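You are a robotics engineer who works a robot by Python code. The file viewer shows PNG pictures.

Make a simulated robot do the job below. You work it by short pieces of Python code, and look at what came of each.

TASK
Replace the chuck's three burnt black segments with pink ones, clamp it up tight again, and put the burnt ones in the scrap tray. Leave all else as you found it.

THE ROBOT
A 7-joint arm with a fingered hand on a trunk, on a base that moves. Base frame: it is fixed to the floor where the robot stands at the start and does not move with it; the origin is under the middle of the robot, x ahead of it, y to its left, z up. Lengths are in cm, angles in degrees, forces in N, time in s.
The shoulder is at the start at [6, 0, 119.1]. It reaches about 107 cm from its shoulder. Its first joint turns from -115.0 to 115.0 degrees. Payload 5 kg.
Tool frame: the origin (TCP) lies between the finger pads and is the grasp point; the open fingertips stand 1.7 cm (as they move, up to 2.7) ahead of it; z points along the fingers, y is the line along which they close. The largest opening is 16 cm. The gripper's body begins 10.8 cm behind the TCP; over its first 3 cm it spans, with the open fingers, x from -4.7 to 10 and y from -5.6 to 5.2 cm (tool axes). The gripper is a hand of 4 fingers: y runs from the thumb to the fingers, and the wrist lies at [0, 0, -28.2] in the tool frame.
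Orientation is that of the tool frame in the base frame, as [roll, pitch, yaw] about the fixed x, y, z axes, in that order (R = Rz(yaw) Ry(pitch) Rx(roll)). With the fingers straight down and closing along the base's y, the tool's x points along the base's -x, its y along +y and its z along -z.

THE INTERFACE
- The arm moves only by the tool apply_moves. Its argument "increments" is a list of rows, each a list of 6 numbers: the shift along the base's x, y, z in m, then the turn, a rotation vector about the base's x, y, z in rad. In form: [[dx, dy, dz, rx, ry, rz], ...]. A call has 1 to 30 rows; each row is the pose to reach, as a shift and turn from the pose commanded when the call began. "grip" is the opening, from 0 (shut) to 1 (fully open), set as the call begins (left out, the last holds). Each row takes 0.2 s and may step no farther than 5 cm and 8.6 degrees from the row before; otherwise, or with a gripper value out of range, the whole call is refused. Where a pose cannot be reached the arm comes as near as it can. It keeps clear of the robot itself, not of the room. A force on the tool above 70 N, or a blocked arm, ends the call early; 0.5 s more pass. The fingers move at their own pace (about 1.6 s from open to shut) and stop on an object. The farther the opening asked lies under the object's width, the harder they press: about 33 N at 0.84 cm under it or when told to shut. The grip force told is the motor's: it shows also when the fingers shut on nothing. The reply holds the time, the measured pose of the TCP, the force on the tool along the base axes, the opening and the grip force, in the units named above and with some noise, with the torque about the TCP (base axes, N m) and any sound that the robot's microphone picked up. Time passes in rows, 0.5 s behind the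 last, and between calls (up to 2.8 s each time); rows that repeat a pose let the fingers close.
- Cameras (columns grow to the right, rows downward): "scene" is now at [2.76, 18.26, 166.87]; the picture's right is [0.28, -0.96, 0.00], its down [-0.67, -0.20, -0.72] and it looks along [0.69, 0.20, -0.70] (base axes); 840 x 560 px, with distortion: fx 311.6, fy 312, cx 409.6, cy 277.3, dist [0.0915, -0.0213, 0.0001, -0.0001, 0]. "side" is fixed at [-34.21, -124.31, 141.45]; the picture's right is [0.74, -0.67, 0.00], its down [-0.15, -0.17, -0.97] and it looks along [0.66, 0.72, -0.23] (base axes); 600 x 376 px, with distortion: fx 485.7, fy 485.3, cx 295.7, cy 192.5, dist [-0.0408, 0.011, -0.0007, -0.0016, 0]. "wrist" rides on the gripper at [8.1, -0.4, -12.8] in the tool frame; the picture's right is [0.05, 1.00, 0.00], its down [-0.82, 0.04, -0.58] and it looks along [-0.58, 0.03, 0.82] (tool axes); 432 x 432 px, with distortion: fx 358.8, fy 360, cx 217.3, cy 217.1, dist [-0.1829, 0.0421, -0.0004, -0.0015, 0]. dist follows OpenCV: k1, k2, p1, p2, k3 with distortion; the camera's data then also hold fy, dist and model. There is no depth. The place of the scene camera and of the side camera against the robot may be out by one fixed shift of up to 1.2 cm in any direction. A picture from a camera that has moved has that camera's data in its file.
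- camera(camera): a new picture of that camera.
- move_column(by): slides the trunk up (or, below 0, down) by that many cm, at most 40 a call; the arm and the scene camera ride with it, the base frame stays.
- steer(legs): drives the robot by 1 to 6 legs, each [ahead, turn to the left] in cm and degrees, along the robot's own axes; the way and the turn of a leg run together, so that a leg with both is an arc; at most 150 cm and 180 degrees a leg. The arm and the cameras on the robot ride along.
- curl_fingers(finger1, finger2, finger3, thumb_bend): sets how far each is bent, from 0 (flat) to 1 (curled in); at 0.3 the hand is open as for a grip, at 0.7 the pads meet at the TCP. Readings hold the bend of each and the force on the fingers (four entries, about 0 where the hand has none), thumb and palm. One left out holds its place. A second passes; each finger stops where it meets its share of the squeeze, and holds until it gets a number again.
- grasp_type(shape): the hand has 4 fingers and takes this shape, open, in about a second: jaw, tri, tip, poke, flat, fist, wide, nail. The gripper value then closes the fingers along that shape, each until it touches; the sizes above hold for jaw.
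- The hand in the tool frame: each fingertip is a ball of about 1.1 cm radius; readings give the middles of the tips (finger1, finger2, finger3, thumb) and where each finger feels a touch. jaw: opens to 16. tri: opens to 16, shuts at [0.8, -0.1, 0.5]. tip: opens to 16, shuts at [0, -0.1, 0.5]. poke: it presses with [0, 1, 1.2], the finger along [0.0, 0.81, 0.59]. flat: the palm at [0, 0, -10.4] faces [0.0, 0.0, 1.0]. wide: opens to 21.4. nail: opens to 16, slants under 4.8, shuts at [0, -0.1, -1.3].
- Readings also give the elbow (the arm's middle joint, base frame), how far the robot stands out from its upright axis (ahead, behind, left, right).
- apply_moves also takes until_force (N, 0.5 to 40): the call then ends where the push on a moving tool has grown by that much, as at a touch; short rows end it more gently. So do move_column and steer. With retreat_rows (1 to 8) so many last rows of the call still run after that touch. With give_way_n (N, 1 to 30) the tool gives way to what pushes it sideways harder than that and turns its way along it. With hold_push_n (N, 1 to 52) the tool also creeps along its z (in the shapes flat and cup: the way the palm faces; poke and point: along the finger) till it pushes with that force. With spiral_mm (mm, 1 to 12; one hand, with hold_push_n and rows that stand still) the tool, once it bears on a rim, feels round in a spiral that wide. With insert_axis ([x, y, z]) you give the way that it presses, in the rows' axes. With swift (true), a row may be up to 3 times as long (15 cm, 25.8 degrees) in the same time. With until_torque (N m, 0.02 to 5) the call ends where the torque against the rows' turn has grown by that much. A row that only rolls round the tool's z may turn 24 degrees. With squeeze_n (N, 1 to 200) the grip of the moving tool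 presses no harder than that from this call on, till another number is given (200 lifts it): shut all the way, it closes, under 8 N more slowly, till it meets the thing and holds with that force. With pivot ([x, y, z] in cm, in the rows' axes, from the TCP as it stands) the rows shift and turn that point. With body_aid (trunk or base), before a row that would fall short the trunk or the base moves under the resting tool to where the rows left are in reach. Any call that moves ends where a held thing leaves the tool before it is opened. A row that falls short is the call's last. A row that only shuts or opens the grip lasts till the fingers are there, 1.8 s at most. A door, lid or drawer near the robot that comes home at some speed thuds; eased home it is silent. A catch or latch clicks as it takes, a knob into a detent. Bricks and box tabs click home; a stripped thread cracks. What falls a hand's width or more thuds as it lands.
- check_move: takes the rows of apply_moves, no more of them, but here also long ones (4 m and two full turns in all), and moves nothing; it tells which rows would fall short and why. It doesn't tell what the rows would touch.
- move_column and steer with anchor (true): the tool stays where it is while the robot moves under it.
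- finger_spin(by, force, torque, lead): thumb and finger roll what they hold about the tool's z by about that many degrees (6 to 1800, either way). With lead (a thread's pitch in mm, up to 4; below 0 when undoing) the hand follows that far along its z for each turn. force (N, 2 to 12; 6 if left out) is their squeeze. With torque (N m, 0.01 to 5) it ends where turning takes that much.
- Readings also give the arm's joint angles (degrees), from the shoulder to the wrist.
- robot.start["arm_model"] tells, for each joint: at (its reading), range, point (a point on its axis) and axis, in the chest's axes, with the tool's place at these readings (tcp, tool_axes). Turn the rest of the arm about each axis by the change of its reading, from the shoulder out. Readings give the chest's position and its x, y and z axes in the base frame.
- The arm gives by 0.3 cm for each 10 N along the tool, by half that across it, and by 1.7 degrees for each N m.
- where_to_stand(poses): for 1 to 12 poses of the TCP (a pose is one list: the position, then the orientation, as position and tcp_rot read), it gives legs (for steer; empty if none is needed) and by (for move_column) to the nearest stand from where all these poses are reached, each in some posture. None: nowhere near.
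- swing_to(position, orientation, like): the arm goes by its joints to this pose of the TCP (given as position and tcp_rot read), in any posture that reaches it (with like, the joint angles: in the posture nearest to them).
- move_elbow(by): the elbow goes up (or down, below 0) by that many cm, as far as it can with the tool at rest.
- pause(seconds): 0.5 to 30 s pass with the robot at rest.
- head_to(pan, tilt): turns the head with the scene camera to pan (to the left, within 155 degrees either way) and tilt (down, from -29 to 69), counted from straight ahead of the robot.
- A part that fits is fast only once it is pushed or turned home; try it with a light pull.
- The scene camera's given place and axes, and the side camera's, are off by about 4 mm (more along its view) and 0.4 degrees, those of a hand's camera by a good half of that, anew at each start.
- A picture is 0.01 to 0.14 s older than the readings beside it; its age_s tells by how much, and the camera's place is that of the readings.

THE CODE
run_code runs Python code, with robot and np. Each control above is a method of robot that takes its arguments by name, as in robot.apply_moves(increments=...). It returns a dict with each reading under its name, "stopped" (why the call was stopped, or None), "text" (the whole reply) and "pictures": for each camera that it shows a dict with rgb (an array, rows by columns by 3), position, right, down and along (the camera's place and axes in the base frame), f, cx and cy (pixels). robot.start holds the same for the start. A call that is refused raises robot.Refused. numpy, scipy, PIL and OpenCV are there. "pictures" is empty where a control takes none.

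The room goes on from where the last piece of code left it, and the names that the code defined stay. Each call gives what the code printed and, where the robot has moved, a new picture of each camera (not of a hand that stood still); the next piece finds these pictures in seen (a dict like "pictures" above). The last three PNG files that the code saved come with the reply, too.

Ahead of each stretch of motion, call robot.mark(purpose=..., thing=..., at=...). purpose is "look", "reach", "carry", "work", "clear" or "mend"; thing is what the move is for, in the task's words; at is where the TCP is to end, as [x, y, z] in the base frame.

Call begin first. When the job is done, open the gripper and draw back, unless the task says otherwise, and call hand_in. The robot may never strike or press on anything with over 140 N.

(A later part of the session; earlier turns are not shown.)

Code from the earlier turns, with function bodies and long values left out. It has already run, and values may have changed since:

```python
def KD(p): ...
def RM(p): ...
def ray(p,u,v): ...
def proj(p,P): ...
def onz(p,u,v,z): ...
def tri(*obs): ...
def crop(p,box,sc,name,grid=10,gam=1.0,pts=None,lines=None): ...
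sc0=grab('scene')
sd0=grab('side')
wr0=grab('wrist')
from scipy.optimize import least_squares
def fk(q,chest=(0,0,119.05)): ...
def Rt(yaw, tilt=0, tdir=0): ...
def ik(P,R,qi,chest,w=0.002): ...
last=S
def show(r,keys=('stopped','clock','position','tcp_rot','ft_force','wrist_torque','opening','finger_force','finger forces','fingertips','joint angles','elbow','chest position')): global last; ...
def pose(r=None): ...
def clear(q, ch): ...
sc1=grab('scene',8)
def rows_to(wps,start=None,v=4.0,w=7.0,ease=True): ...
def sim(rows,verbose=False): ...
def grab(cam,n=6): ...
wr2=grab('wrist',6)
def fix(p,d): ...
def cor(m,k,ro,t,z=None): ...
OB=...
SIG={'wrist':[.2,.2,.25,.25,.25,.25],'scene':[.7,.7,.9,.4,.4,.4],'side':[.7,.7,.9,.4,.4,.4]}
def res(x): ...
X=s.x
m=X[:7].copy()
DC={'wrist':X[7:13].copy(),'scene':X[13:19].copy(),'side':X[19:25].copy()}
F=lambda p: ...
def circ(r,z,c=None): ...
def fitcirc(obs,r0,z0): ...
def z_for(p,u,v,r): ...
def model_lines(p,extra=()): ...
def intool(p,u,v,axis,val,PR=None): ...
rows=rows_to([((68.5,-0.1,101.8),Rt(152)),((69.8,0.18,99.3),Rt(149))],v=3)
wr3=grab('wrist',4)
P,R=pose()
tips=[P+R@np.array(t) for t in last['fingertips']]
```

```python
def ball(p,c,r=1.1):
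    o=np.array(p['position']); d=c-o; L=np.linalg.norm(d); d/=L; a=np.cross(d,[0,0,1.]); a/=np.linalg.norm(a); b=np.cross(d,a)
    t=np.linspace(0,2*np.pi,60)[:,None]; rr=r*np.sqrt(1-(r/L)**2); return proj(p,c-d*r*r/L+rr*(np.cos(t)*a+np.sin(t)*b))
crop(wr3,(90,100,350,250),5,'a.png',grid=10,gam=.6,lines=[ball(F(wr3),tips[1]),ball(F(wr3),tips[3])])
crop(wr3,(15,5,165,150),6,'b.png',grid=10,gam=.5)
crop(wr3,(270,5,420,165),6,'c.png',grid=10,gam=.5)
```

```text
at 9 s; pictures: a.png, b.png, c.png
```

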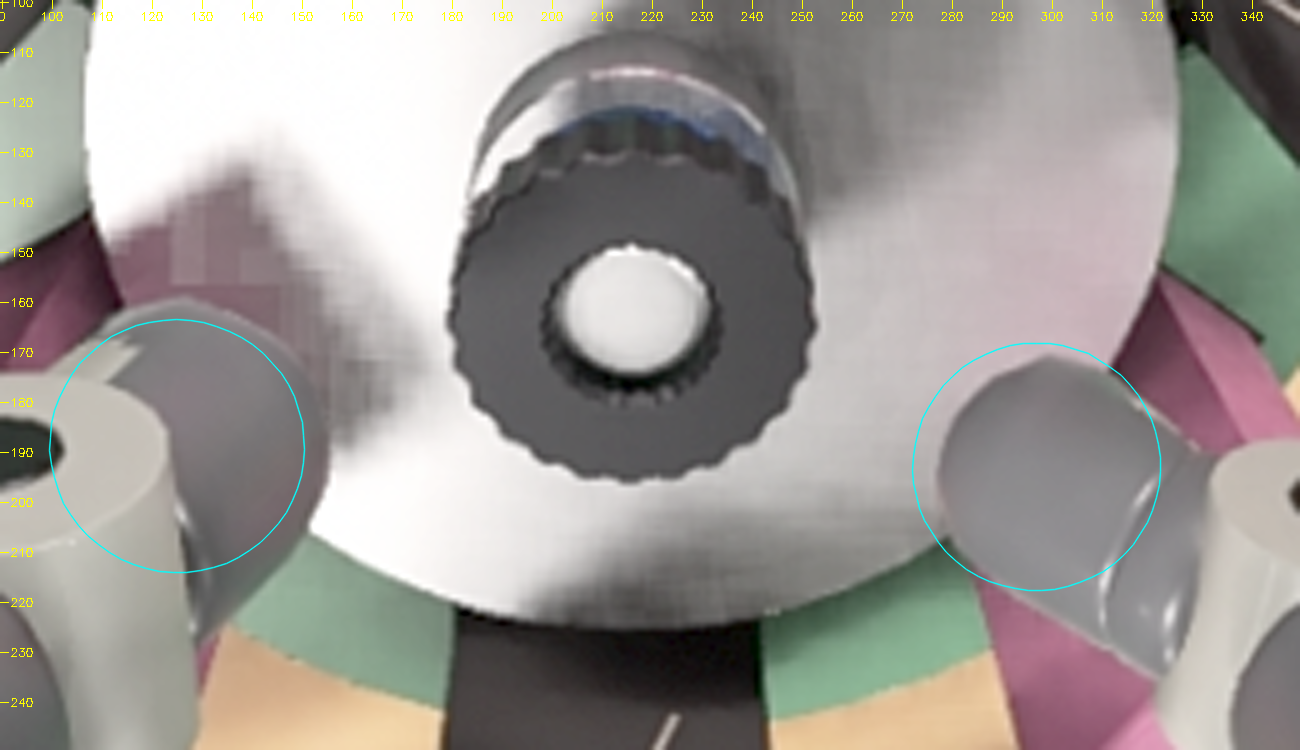

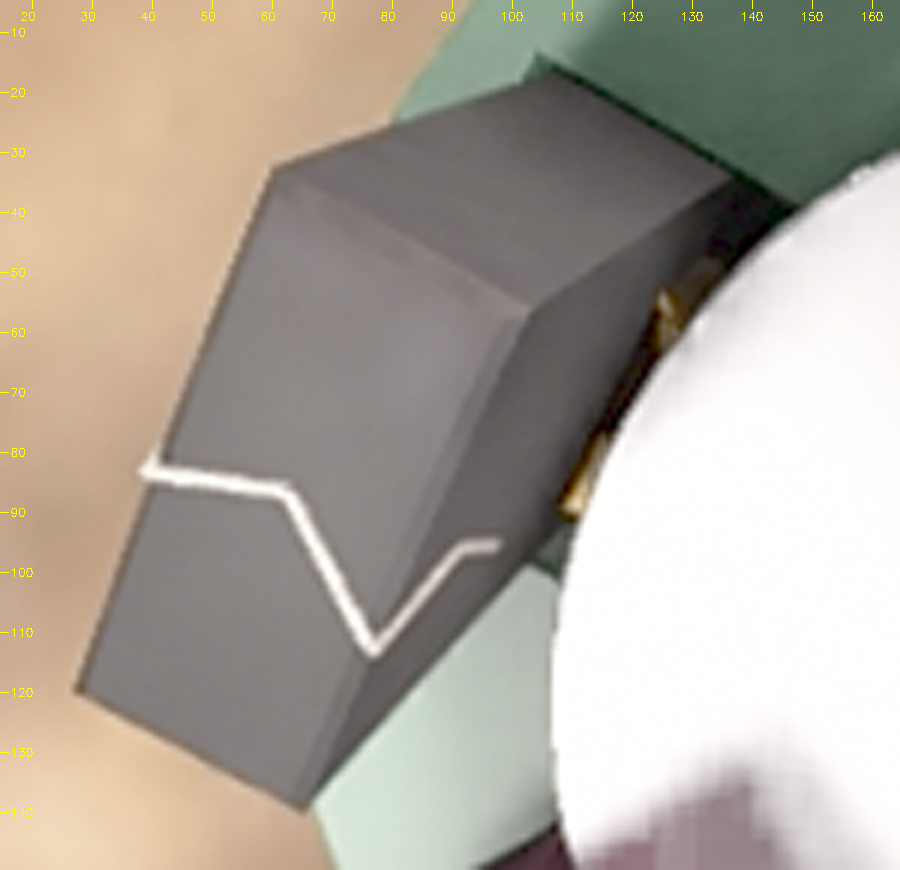

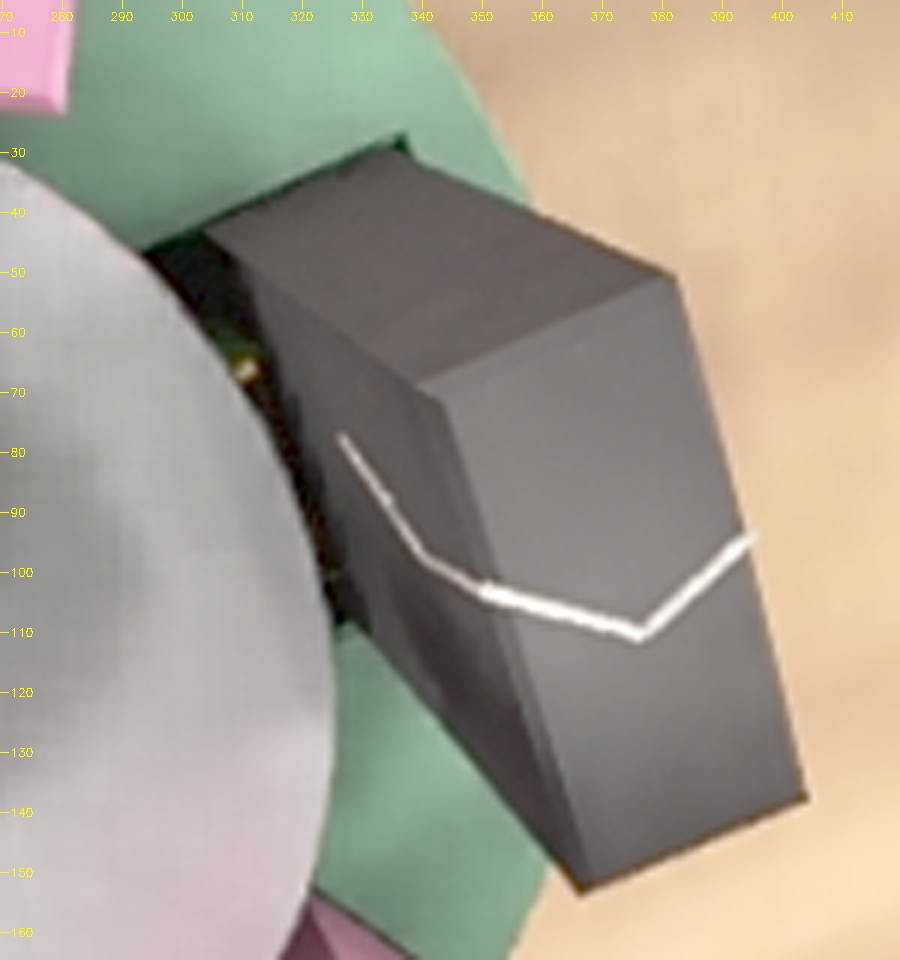

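```python
OB+=[(wr3,3,1,-1,60,32.3),(wr3,3,-1,-1,103,57),(wr3,3,-1,1,65.5,140),(wr3,3,1,1,26.8,120),
(wr3,1,1,1,382.7,50.5),(wr3,1,-1,1,339.5,69),(wr3,1,-1,-1,366.5,154.3),(wr3,1,1,-1,404.7,138),(wr3,2,-1,-1,280.7,24),(wr3,2,-1,1,168.3,17.5),
(wr3,5,1,-1,173.7,300.5),(wr3,5,1,1,243.7,303)]
def refit():
    global m,DC,X,PN
    pics=[]
    for o in OB:
        if o[0]['cam']=='wrist' and not any(o[0] is q for q in pics): pics.append(o[0])
    def res(x):
        mm=x[:7]; D={'wrist':x[7:13],'scene':x[13:19],'side':x[19:25]}; N=x[25:].reshape(-1,6); r=[]; C={}
        for p,k,ro,t,u,v in OB:
            if id(p) not in C:
                d=D[p['cam']].copy()
                for i,q in enumerate(pics):
                    if q is p: d=d+N[i]
                C[id(p)]=fix(p,d)
            r+=list((proj(C[id(p)],cor(mm,k,ro,t))[0]-[u,v])/.6)
        for c in D: r+=list(D[c]/SIG[c])
        r+=list((N/[.05,.05,.05,.1,.1,.1]).ravel())
        return np.array(r)
    s=least_squares(res,np.r_[X[:25],np.zeros(6*len(pics))],loss='soft_l1',f_scale=2); X=s.x
    m=X[:7].copy(); DC={'wrist':X[7:13].copy(),'scene':X[13:19].copy(),'side':X[19:25].copy()}
    print(X[:7],'\n',X[7:].reshape(-1,6)); print('sd',np.sqrt(np.diag(np.linalg.inv(s.jac.T@s.jac)))[:7],'rms',np.sqrt(np.mean((s.fun[:2*len(OB)]*.6)**2)))
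refit()
print('nut centre',tri((F(wr2),252.1,233),(F(wr3),216,164.5)), tri((F(wr2),252.1,233),(F(wr3),216,164.5),(F(sc1),555.7,259)))
print('nut top',fitcirc([(wr3,179,163),(wr3,253,164),(wr3,216,196),(wr3,216,130.3)],1.8,96))
print('disc',fitcirc([(wr3,106.7,120),(wr3,325.5,122),(wr3,216,225.3),(wr3,150,38),(wr3,292,45.5)],6.5,92))
```

```text
[69.825 -0.038 29.057  7.959  1.984  4.382 96.955] 
 [[-0.191  0.018  0.06  -0.019  0.054 -0.077]
 [ 0.278 -0.229 -0.553  0.091 -0.133 -0.068]
 [ 0.103  0.188 -0.212  0.255  0.014  0.036]
 [-0.005  0.044 -0.008  0.     0.019  0.015]
 [ 0.005  0.006 -0.002  0.031 -0.022 -0.009]
 [-0.01  -0.051  0.012 -0.035  0.012 -0.018]]
sd [0.158 0.164 0.172 0.036 0.016 0.024 0.234] rms 0.37203287363801657
nut centre (array([69.919, -0.062, 95.616]), [0.06, 0.06]) (array([69.894, -0.063, 95.662]), [0.06, 0.05, 0.01])
nut top (array([ 1.855, 95.959]), array([ 0.01,  0.02, -0.01, -0.01]))
disc (array([ 6.591, 92.11 ]), array([-0.05, -0.02,  0.02,  0.  ,  0.04]))
at 9 s; pictures: none, as the robot has not moved
```

```python
C=np.array([69.85,-0.04])
def mv(wps,v=4.0,w=7.0,start=None,**kw):
    rows=rows_to(wps,v=v,w=w,start=start); return show(robot.apply_moves(increments=rows,**kw))
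robot.mark(purpose='reach',thing="the chuck's clamp nut",at=[69.85,-0.04,95.75])
mv([((*C,95.75),Rt(149))],v=1.5,start=(np.array([69.8,0.18,99.3]),Rt(149)),until_force=8)
robot.mark(purpose='work',thing="the chuck's clamp nut (undo)",at=[69.85,-0.04,95.95])
r=show(robot.finger_spin(by=-360,force=12,lead=-2)); print(r['text'])
wr4=grab('wrist',4); sd4=grab('side',6)
crop(wr4,(90,90,350,300),4,'a.png',grid=10,gam=.6,lines=model_lines(wr4)[:3])
crop(sd4,(240,195,315,255),14,'b.png',gam=.6)
```

```text
stopped: None | clock: 10.8 | position: [69.86, 0.01, 95.81] | tcp_rot: [-180.0, -0.1, 149.2] | ft_force: [0.8, 0.7, 0.1] | wrist_torque: [-0.03, -0.04, -0.02] | opening: 5.25 | finger_force: 0.1 | finger forces: [0.0, 0.0, 0.0, 0.0, 0.0, 0.0] | fingertips: [[3.01, 11.92, -0.94], [0.03, 3.68, 0.62], [-2.96, 11.84, -1.06], [0.0, -3.9, 0.42]] | joint angles: [-11.8, 34.8, -19.6, 69.6, -16.2, 92.7, -93.8] | elbow: [31.12, 3.88, 128.69] | chest position: [-0.06, 0.06, 99.1]
   >> ["joints allow a turn about the tool's z of: [340.0, -90.0]"]
stopped: None | clock: 46.0 | position: [70.21, -0.01, 95.83] | tcp_rot: [179.4, -0.5, 148.8] | ft_force: [0.6, 0.4, 0.7] | wrist_torque: [-0.01, 0.0, 0.0] | opening: 4.48 | finger_force: 0.2 | finger forces: [0.0, 0.1, 0.1, 0.1, 0.0, 0.0] | fingertips: [[3.02, 12.45, -1.58], [-0.02, 3.33, 0.58], [-2.97, 12.25, -1.26], [-0.03, -3.58, 0.51]] | joint angles: [-4.2, 34.1, -7.4, 68.9, -22.5, 92.3, -89.3] | elbow: [30.97, 1.24, 128.92] | chest position: [-0.06, 0.07, 99.1]
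   >> ['mean force: [-0.17, 0.17, -0.09]', 'fingers rolled: -360.0', 'strokes: 3']
clock: 46.0
position: [70.21, -0.01, 95.83]
tcp_rot: [179.4, -0.5, 148.8]
ft_force: [0.6, 0.4, 0.7]
mean force: [-0.17, 0.17, -0.09]
wrist_torque: [-0.01, 0.0, 0.0]
opening: 4.48
finger_force: 0.2
shape: tip
bend: [0.02, 0.59, 0.02, 0.59]
finger forces: [0.0, 0.1, 0.1, 0.1, 0.0, 0.0]
fingertips: [[3.02, 12.45, -1.58], [-0.02, 3.33, 0.58], [-2.97, 12.25, -1.26], [-0.03, -3.58, 0.51]]
joint angles: [-4.2, 34.1, -7.4, 68.9, -22.5, 92.3, -89.3]
elbow: [30.97, 1.24, 128.92]
trunk travel left (down, up): [-60.0, 39.0]
robot x, y, heading: [0.2, 0.42, 0.1]
stands out: [80.7, 30.2, 34.5, 34.5]
chest position: [-0.06, 0.07, 99.1]
chest axes: [[1.0, 0.0, -0.0001], [0.0, 1.0, -0.0001], [0.0001, 0.0001, 1.0]]
head pan, tilt: [16.6, 44.3]
fingers rolled: -360.0
strokes: 3
at 46 s; pictures: scene, wrist, side, a.png, b.png
```

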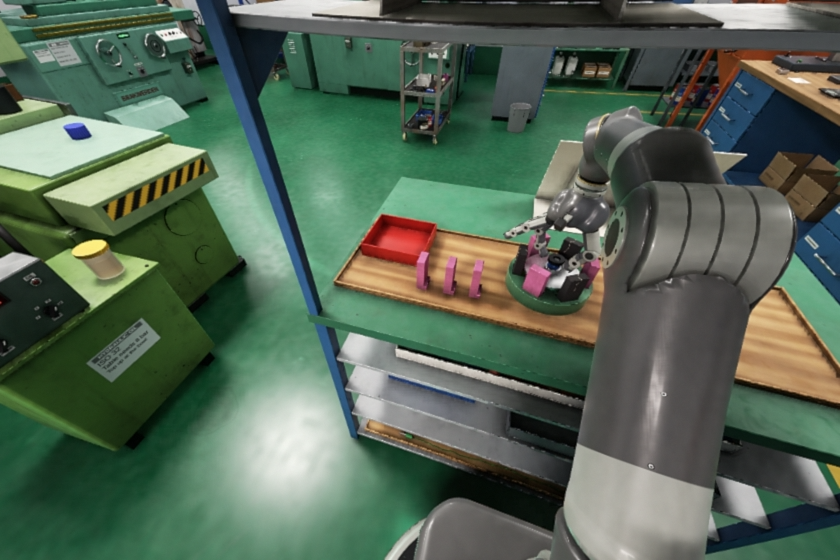

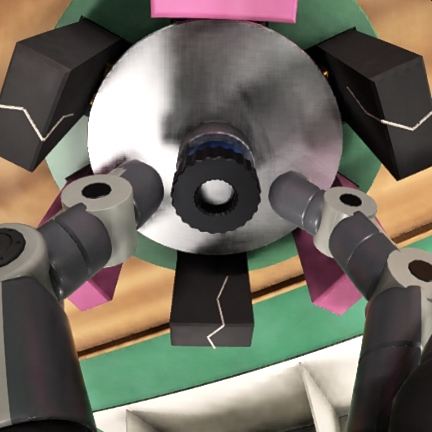

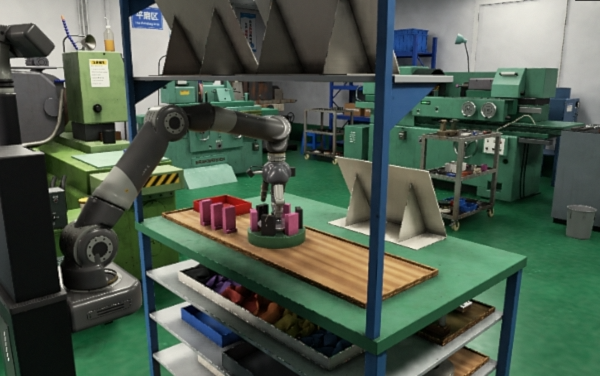

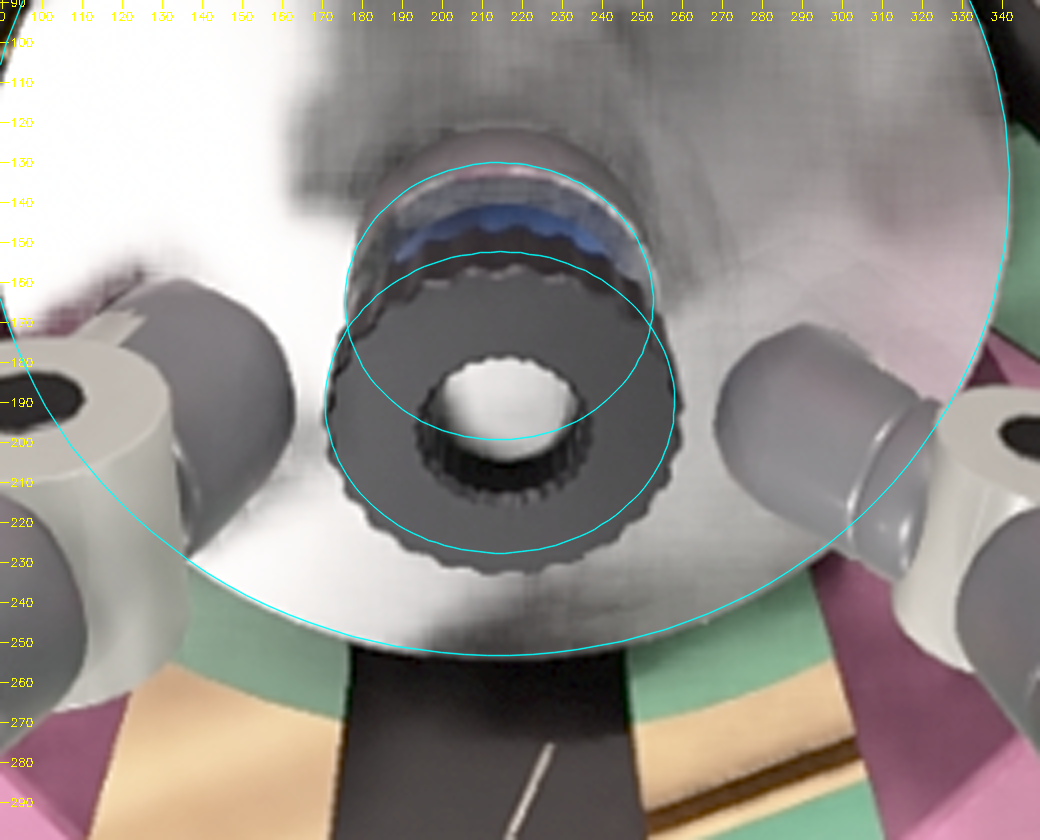

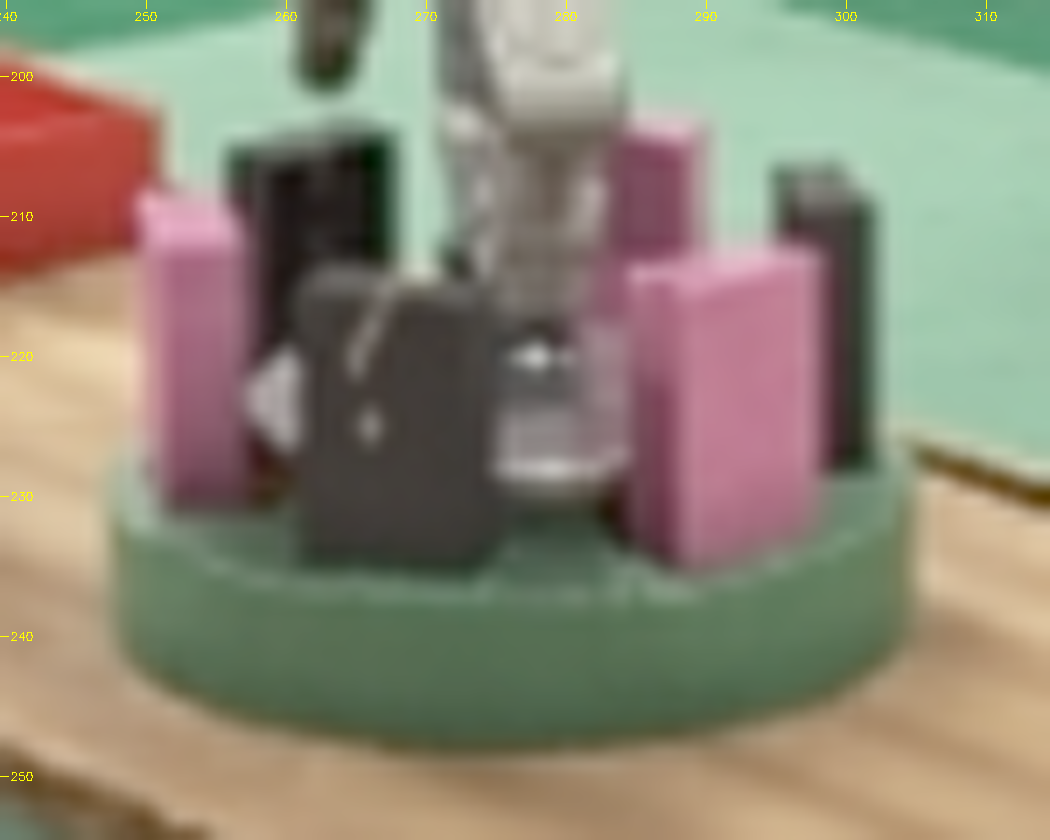

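```python
from scipy.ndimage import map_coordinates, gaussian_filter
def edgefit(p,edges_fn,x0,rng=(6,3,2),sig=None,verbose=True,fixed=False):
    """edges_fn(x)-> list of (P0,P1) 3D edges or arrays of points; fits x to the strongest colour edges"""
    q=p if fixed else F(p); img=gaussian_filter((p['rgb']/255.)**.6,(.7,.7,0)); x=np.array(x0,float)
    def samples(x):
        A=[];B=[]
        for e in edges_fn(x):
            e=np.array(e)
            if len(e)==2: e=e[0]+(e[1]-e[0])*np.linspace(.12,.88,9)[:,None]
            A.append(e[:-1]);B.append(e[1:])
        return proj(q,np.vstack(A)),proj(q,np.vstack(B))
    for R_ in rng:
        a,b=samples(x); t=b-a; n=np.c_[-t[:,1],t[:,0]]; n/=np.linalg.norm(n,axis=1)[:,None]
        s=np.arange(-R_,R_+.01,.25); pts=a[:,None]+n[:,None]*s[None,:,None]
        g=0
        for c in range(3):
            f=lambda o:map_coordinates(img[...,c],[(pts+o*n[:,None])[...,1],(pts+o*n[:,None])[...,0]],order=1,mode='nearest')
            g=g+(f(.6)-f(-.6))**2
        g=np.sqrt(g); i=g.argmax(1); gm=g.max(1); H,W=img.shape[:2]
        ok=(gm>.025)&(i>0)&(i<len(s)-1)&(a[:,0]>3)&(a[:,0]<W-4)&(a[:,1]>3)&(a[:,1]<H-4); tgt=a+n*s[i][:,None]
        def f(y):
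            r=(((samples(y)[0]-tgt)*n).sum(1))[ok]
            return r if sig is None else np.r_[r,(y-np.array(x0))/np.array(sig)*.5]
        so=least_squares(f,x,loss='cauchy',f_scale=.6); x=so.x
    if verbose: print('edgefit',x,'n',ok.sum(),'/',len(ok),'med',np.median(np.abs(so.fun[:ok.sum()])).round(2))
    return x
def topedges(mm,ks):
    E=[]
    for k in ks:
        c=[cor(mm,k,a,b) for a,b in((1,1),(1,-1),(-1,-1),(-1,1))]
        E+=[(c[i],c[(i+1)%4]) for i in range(4)]
    return E
def arc(r,z,c,a0=0,a1=360,n=60):
    a=np.radians(np.linspace(a0,a1,n)); return np.c_[c[0]+r*np.cos(a),c[1]+r*np.sin(a),np.full(n,z)]
for p in (wr2,wr3,wr4):
    x=edgefit(p,lambda x:topedges(np.r_[x,m[3:]],range(6)),m[:3],rng=(8,4,2))
    edgefit(p,lambda y:[arc(y[0],y[1],x)],[6.6,92.05],rng=(5,3,2))
    edgefit(p,lambda y:[arc(1.84,y[0],x,-110,60)],[95.9],rng=(6,3,2))
crop(wr4,(0,0,432,432),2.5,'a.png',grid=20,gam=.6,lines=[proj(F(wr4),np.array(e)) for e in topedges(np.r_[x,m[3:]],range(6))])
```

```text
edgefit [69.781 -0.027 29.032] n 167 / 192 med 0.25
edgefit [ 6.606 91.984] n 38 / 59 med 0.25
edgefit [95.815] n 58 / 59 med 0.26
edgefit [69.871 -0.063 29.094] n 126 / 192 med 0.55
edgefit [ 6.589 92.072] n 49 / 59 med 0.24
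edgefit [95.87] n 59 / 59 med 0.26
edgefit [69.907 -0.028 29.653] n 119 / 192 med 0.57
edgefit [ 6.594 92.039] n 49 / 59 med 0.25
edgefit [96.053] n 59 / 59 med 0.48
at 46 s; pictures: a.png
```

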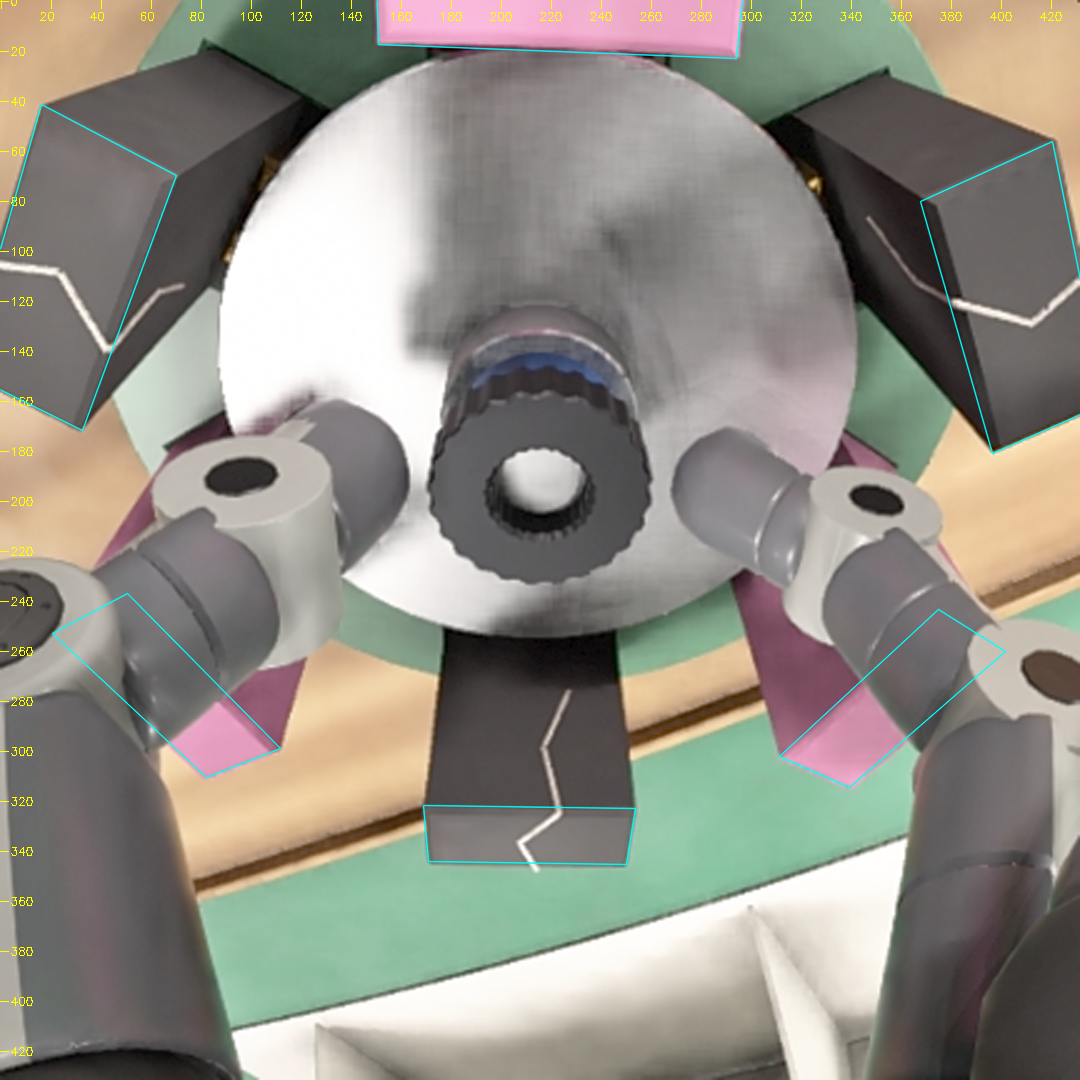

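```python
for p,c in ((wr2,(69.781,-0.027)),(wr3,(69.871,-0.063)),(wr4,(69.907,-0.028))):
    a=np.degrees(np.arctan2(*(p['position'][:2]-c)[::-1]))
    print('blue',end=' ');edgefit(p,lambda y:[arc(1.45,y[0],c,a-35,a+35,20)],[93.5],rng=(3,2,2))
    print('hub',end=' ');edgefit(p,lambda y:[arc(1.85,y[0],c,a-35,a+35,20)],[93.4],rng=(2,2))
crop(wr4,(170,110,265,240),8,'a.png',grid=10,gam=.5)
sc4=grab('scene',8); crop(sc4,(500,226,606,320),10,'b.png',gam=.5)
crop(wr4,(290,25,360,130),9,'c.png',grid=10,gam=.4)
```

```text
blue edgefit [93.477] n 19 / 19 med 0.24
hub edgefit [93.373] n 17 / 19 med 0.8
blue edgefit [93.471] n 19 / 19 med 0.25
hub edgefit [93.254] n 17 / 19 med 0.15
blue edgefit [93.418] n 18 / 19 med 0.13
hub edgefit [93.548] n 19 / 19 med 0.18
at 46 s; pictures: a.png, b.png, c.png
```

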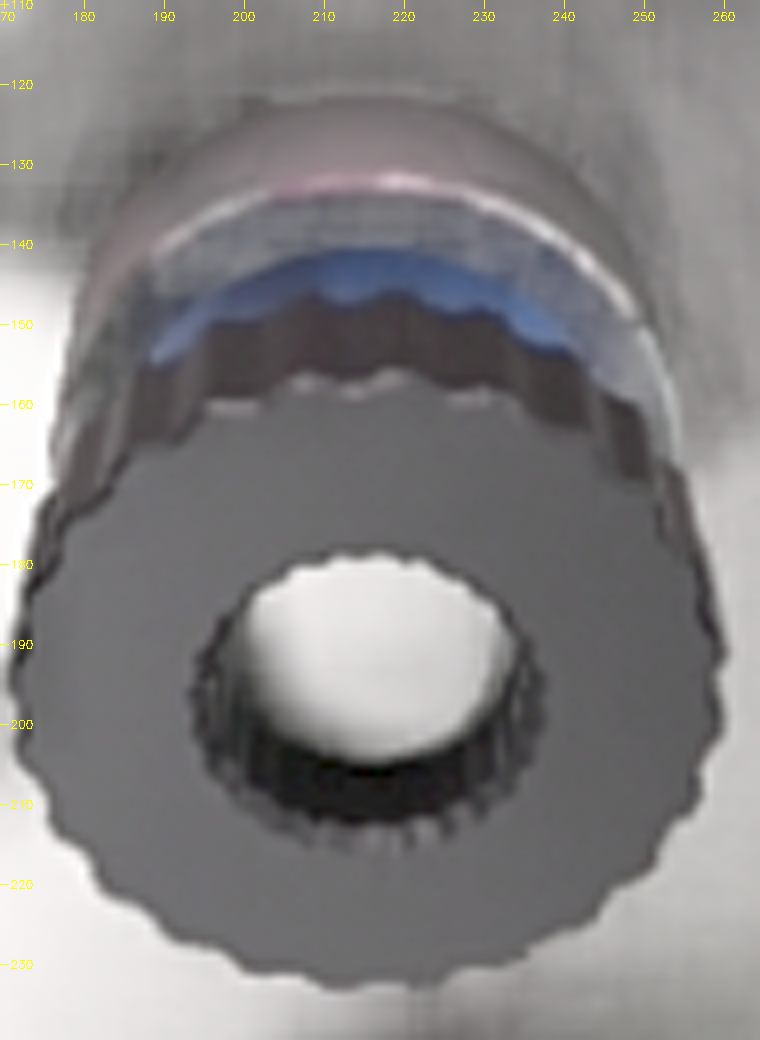

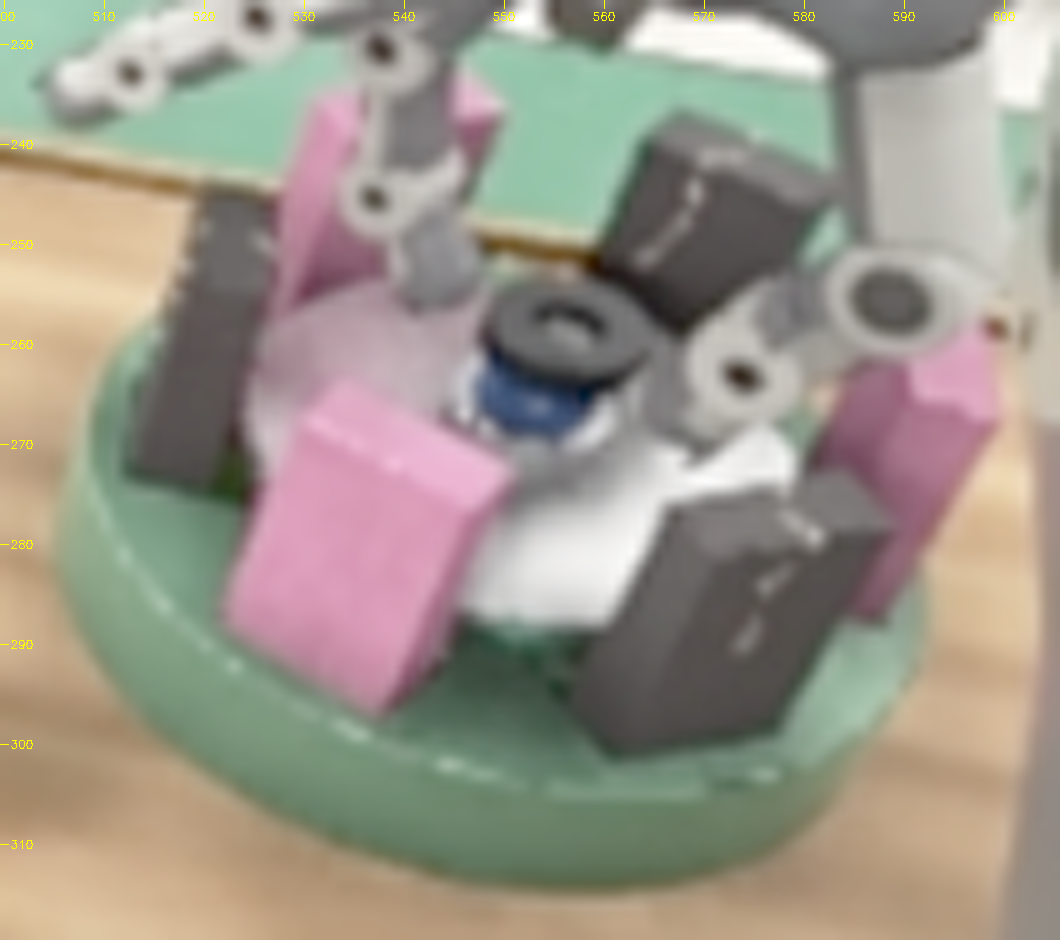

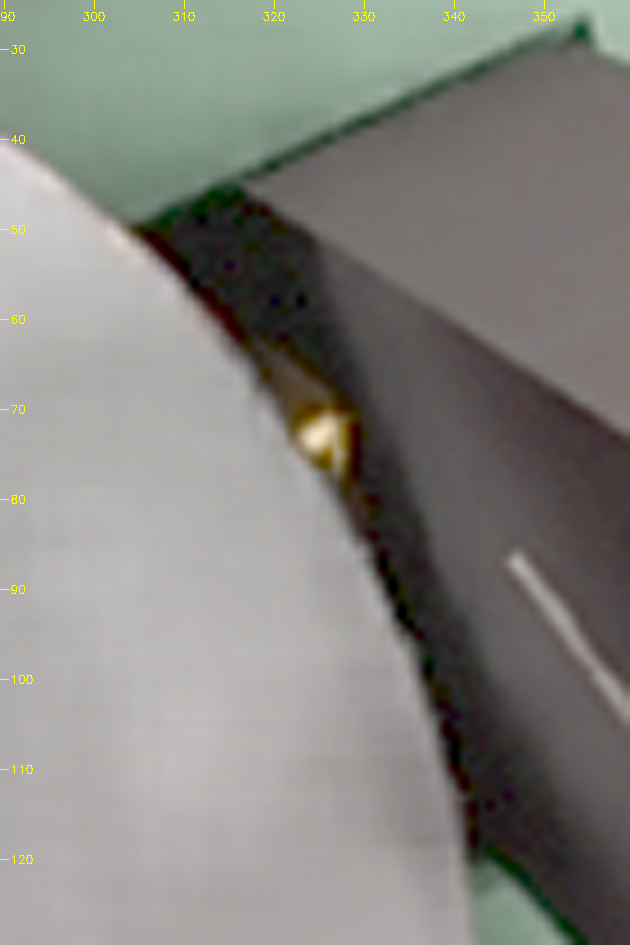

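```python
C=np.array([69.92,-0.05])
robot.mark(purpose='work',thing="the chuck's clamp nut (undo)",at=[69.92,-0.05,96.7])
mv([((*C,96.05),Rt(149))])
r=show(robot.finger_spin(by=-1440,force=8,lead=-2))
wr5=grab('wrist',4); sd5=grab('side',6); sc5=grab('scene',6)
crop(wr5,(90,90,350,300),4,'a.png',grid=10,gam=.6)
crop(sc5,(500,226,606,320),10,'b.png',gam=.5)
```

```text
stopped: None | clock: 46.4 | position: [69.73, -0.01, 96.13] | tcp_rot: [179.7, 0.1, 148.8] | ft_force: [-0.4, -0.4, -0.3] | wrist_torque: [-0.01, -0.03, 0.03] | opening: 4.48 | finger_force: 0.1 | finger forces: [0.0, 0.1, 0.0, 0.0, 0.0, 0.0] | fingertips: [[2.94, 12.49, -1.45], [-0.02, 3.33, 0.58], [-3.02, 12.49, -1.45], [-0.03, -3.58, 0.51]] | joint angles: [-4.6, 33.4, -7.6, 69.8, -22.8, 91.8, -88.9] | elbow: [30.31, 1.46, 129.1] | chest position: [-0.09, 0.07, 99.11]
   >> ["joints allow a turn about the tool's z of: [340.0, -90.0]"]
stopped: None | clock: 109.0 | position: [70.16, -0.11, 96.43] | tcp_rot: [178.5, 0.0, 1.5] | ft_force: [-0.6, 0.8, 0.3] | wrist_torque: [0.02, -0.04, -0.01] | opening: 4.27 | finger_force: 0.0 | finger forces: [0.1, 0.0, 0.1, 0.0, 0.0, 0.1] | fingertips: [[2.99, 12.47, -1.47], [0.09, 3.3, 0.74], [-3.02, 12.49, -1.45], [0.09, -3.48, 0.48]] | joint angles: [-17.5, 36.2, -28.4, 68.6, -13.3, 94.3, 51.1] | elbow: [31.21, 5.8, 128.41] | chest position: [-0.06, 0.07, 99.1]
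   >> ['mean force: [-0.24, -0.14, 0.06]', 'fingers rolled: -452.0', 'strokes: 8']
at 109 s; pictures: scene, wrist, side, a.png, b.png
```

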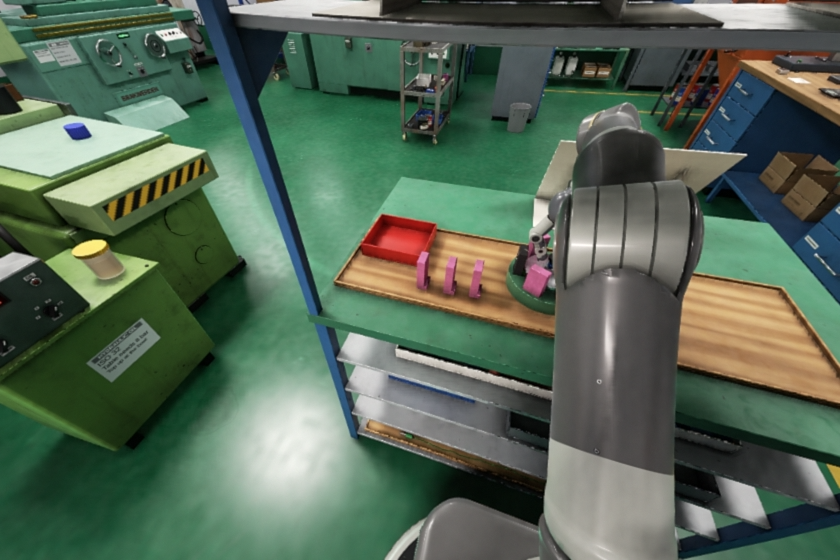

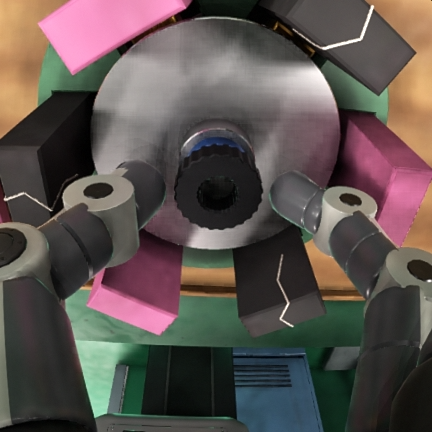

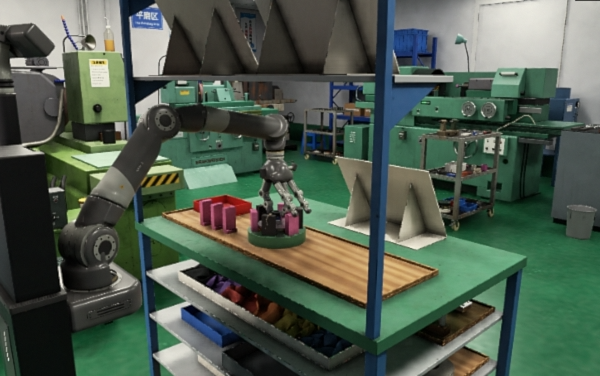

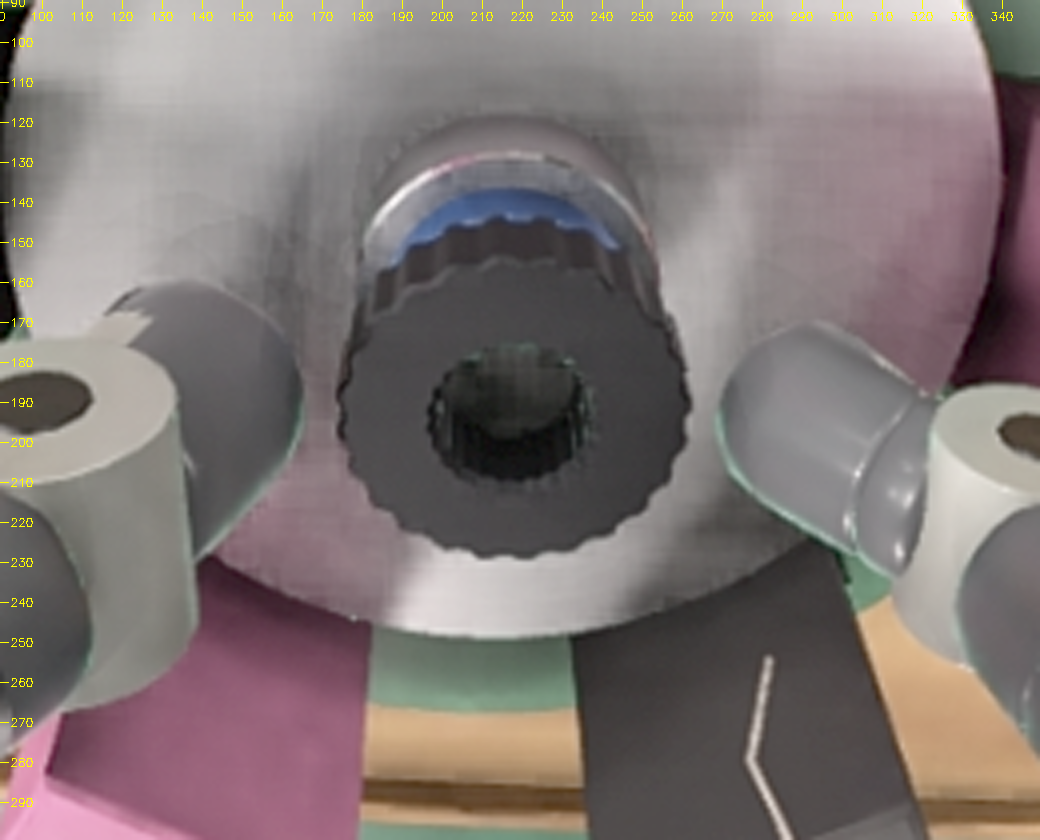

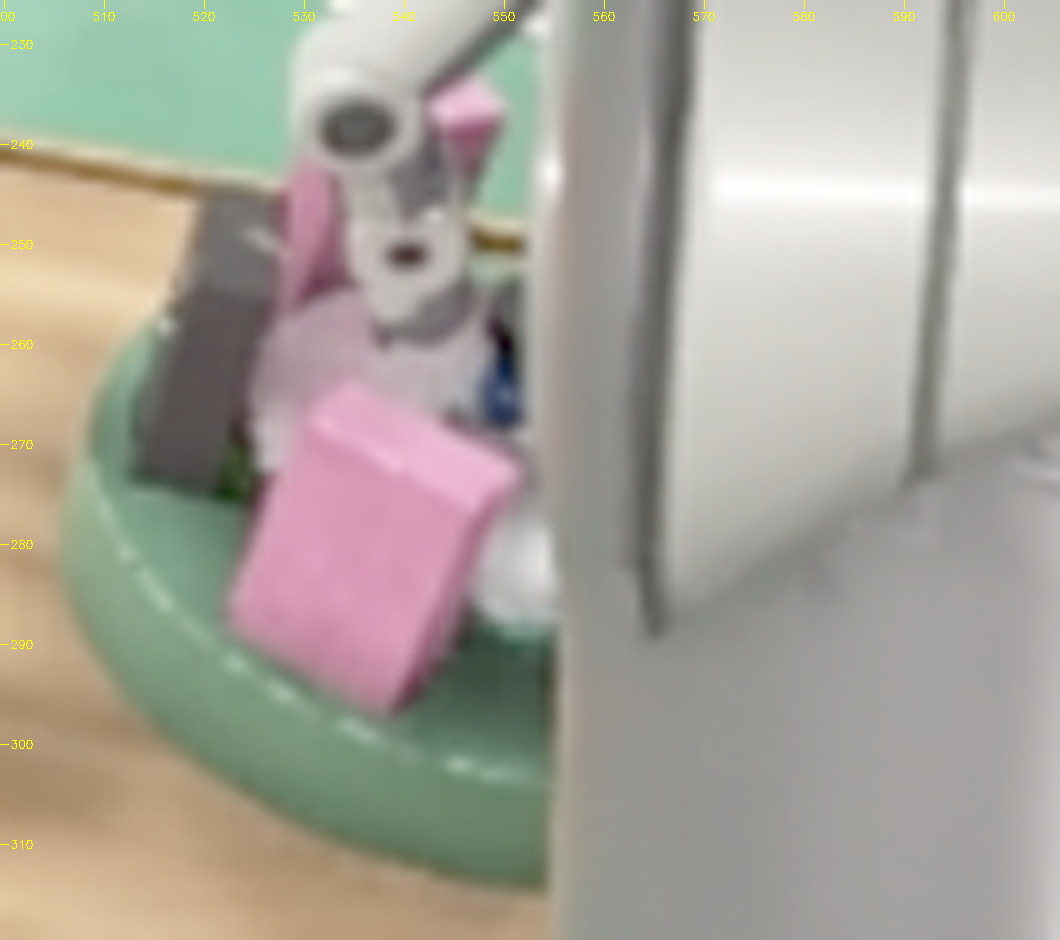

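```python
print(r['text']); print([k for k in r.keys()])
x=edgefit(wr5,lambda x:topedges(np.r_[x,m[3:]],range(6)),[69.95,-.05,30],rng=(10,5,2))
y=edgefit(wr5,lambda y:[arc(6.6,y[2],y)],[x[0],x[1],92.05],rng=(8,3,2))
edgefit(wr5,lambda z:[arc(1.84,z[0],y,100,260)],[96.3],rng=(6,3,2))
crop(wr5,(0,0,432,432),2.5,'a.png',grid=20,gam=.6,lines=[proj(F(wr5),np.array(e)) for e in topedges(np.r_[x,m[3:]],range(6))])
crop(sd5,(240,175,325,255),12,'b.png',gam=.6)
crop(wr5,(140,0,330,70),7,'c.png',gam=.5)
```

```text
clock: 109.0
position: [70.16, -0.11, 96.43]
tcp_rot: [178.5, 0.0, 1.5]
ft_force: [-0.6, 0.8, 0.3]
mean force: [-0.24, -0.14, 0.06]
wrist_torque: [0.02, -0.04, -0.01]
opening: 4.27
finger_force: 0.0
shape: tip
bend: [0.02, 0.59, 0.02, 0.59]
finger forces: [0.1, 0.0, 0.1, 0.0, 0.0, 0.1]
fingertips: [[2.99, 12.47, -1.47], [0.09, 3.3, 0.74], [-3.02, 12.49, -1.45], [0.09, -3.48, 0.48]]
joint angles: [-17.5, 36.2, -28.4, 68.6, -13.3, 94.3, 51.1]
elbow: [31.21, 5.8, 128.41]
trunk travel left (down, up): [-60.0, 39.0]
robot x, y, heading: [0.2, 0.42, 0.1]
stands out: [80.7, 30.2, 34.5, 34.5]
chest position: [-0.06, 0.07, 99.1]
chest axes: [[1.0, 0.0, -0.0001], [0.0, 1.0, -0.0001], [0.0001, 0.0001, 1.0]]
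head pan, tilt: [16.6, 44.3]
fingers rolled: -452.0
strokes: 8
['stopped', 'text', 'clock', 'position', 'tcp_rot', 'ft_force', 'mean force', 'wrist_torque', 'opening', 'finger_force', 'shape', 'bend', 'finger forces', 'fingertips', 'joint angles', 'elbow', 'trunk travel left (down, up)', 'robot x, y, heading', 'stands out', 'chest position', 'chest axes', 'head pan, tilt', 'fingers rolled', 'strokes', 'pictures']
edgefit [70.122  0.18  30.196] n 115 / 192 med 0.37
edgefit [69.952  0.19  91.844] n 51 / 59 med 0.44
edgefit [96.072] n 59 / 59 med 0.5
at 109 s; pictures: a.png, b.png, c.png
```

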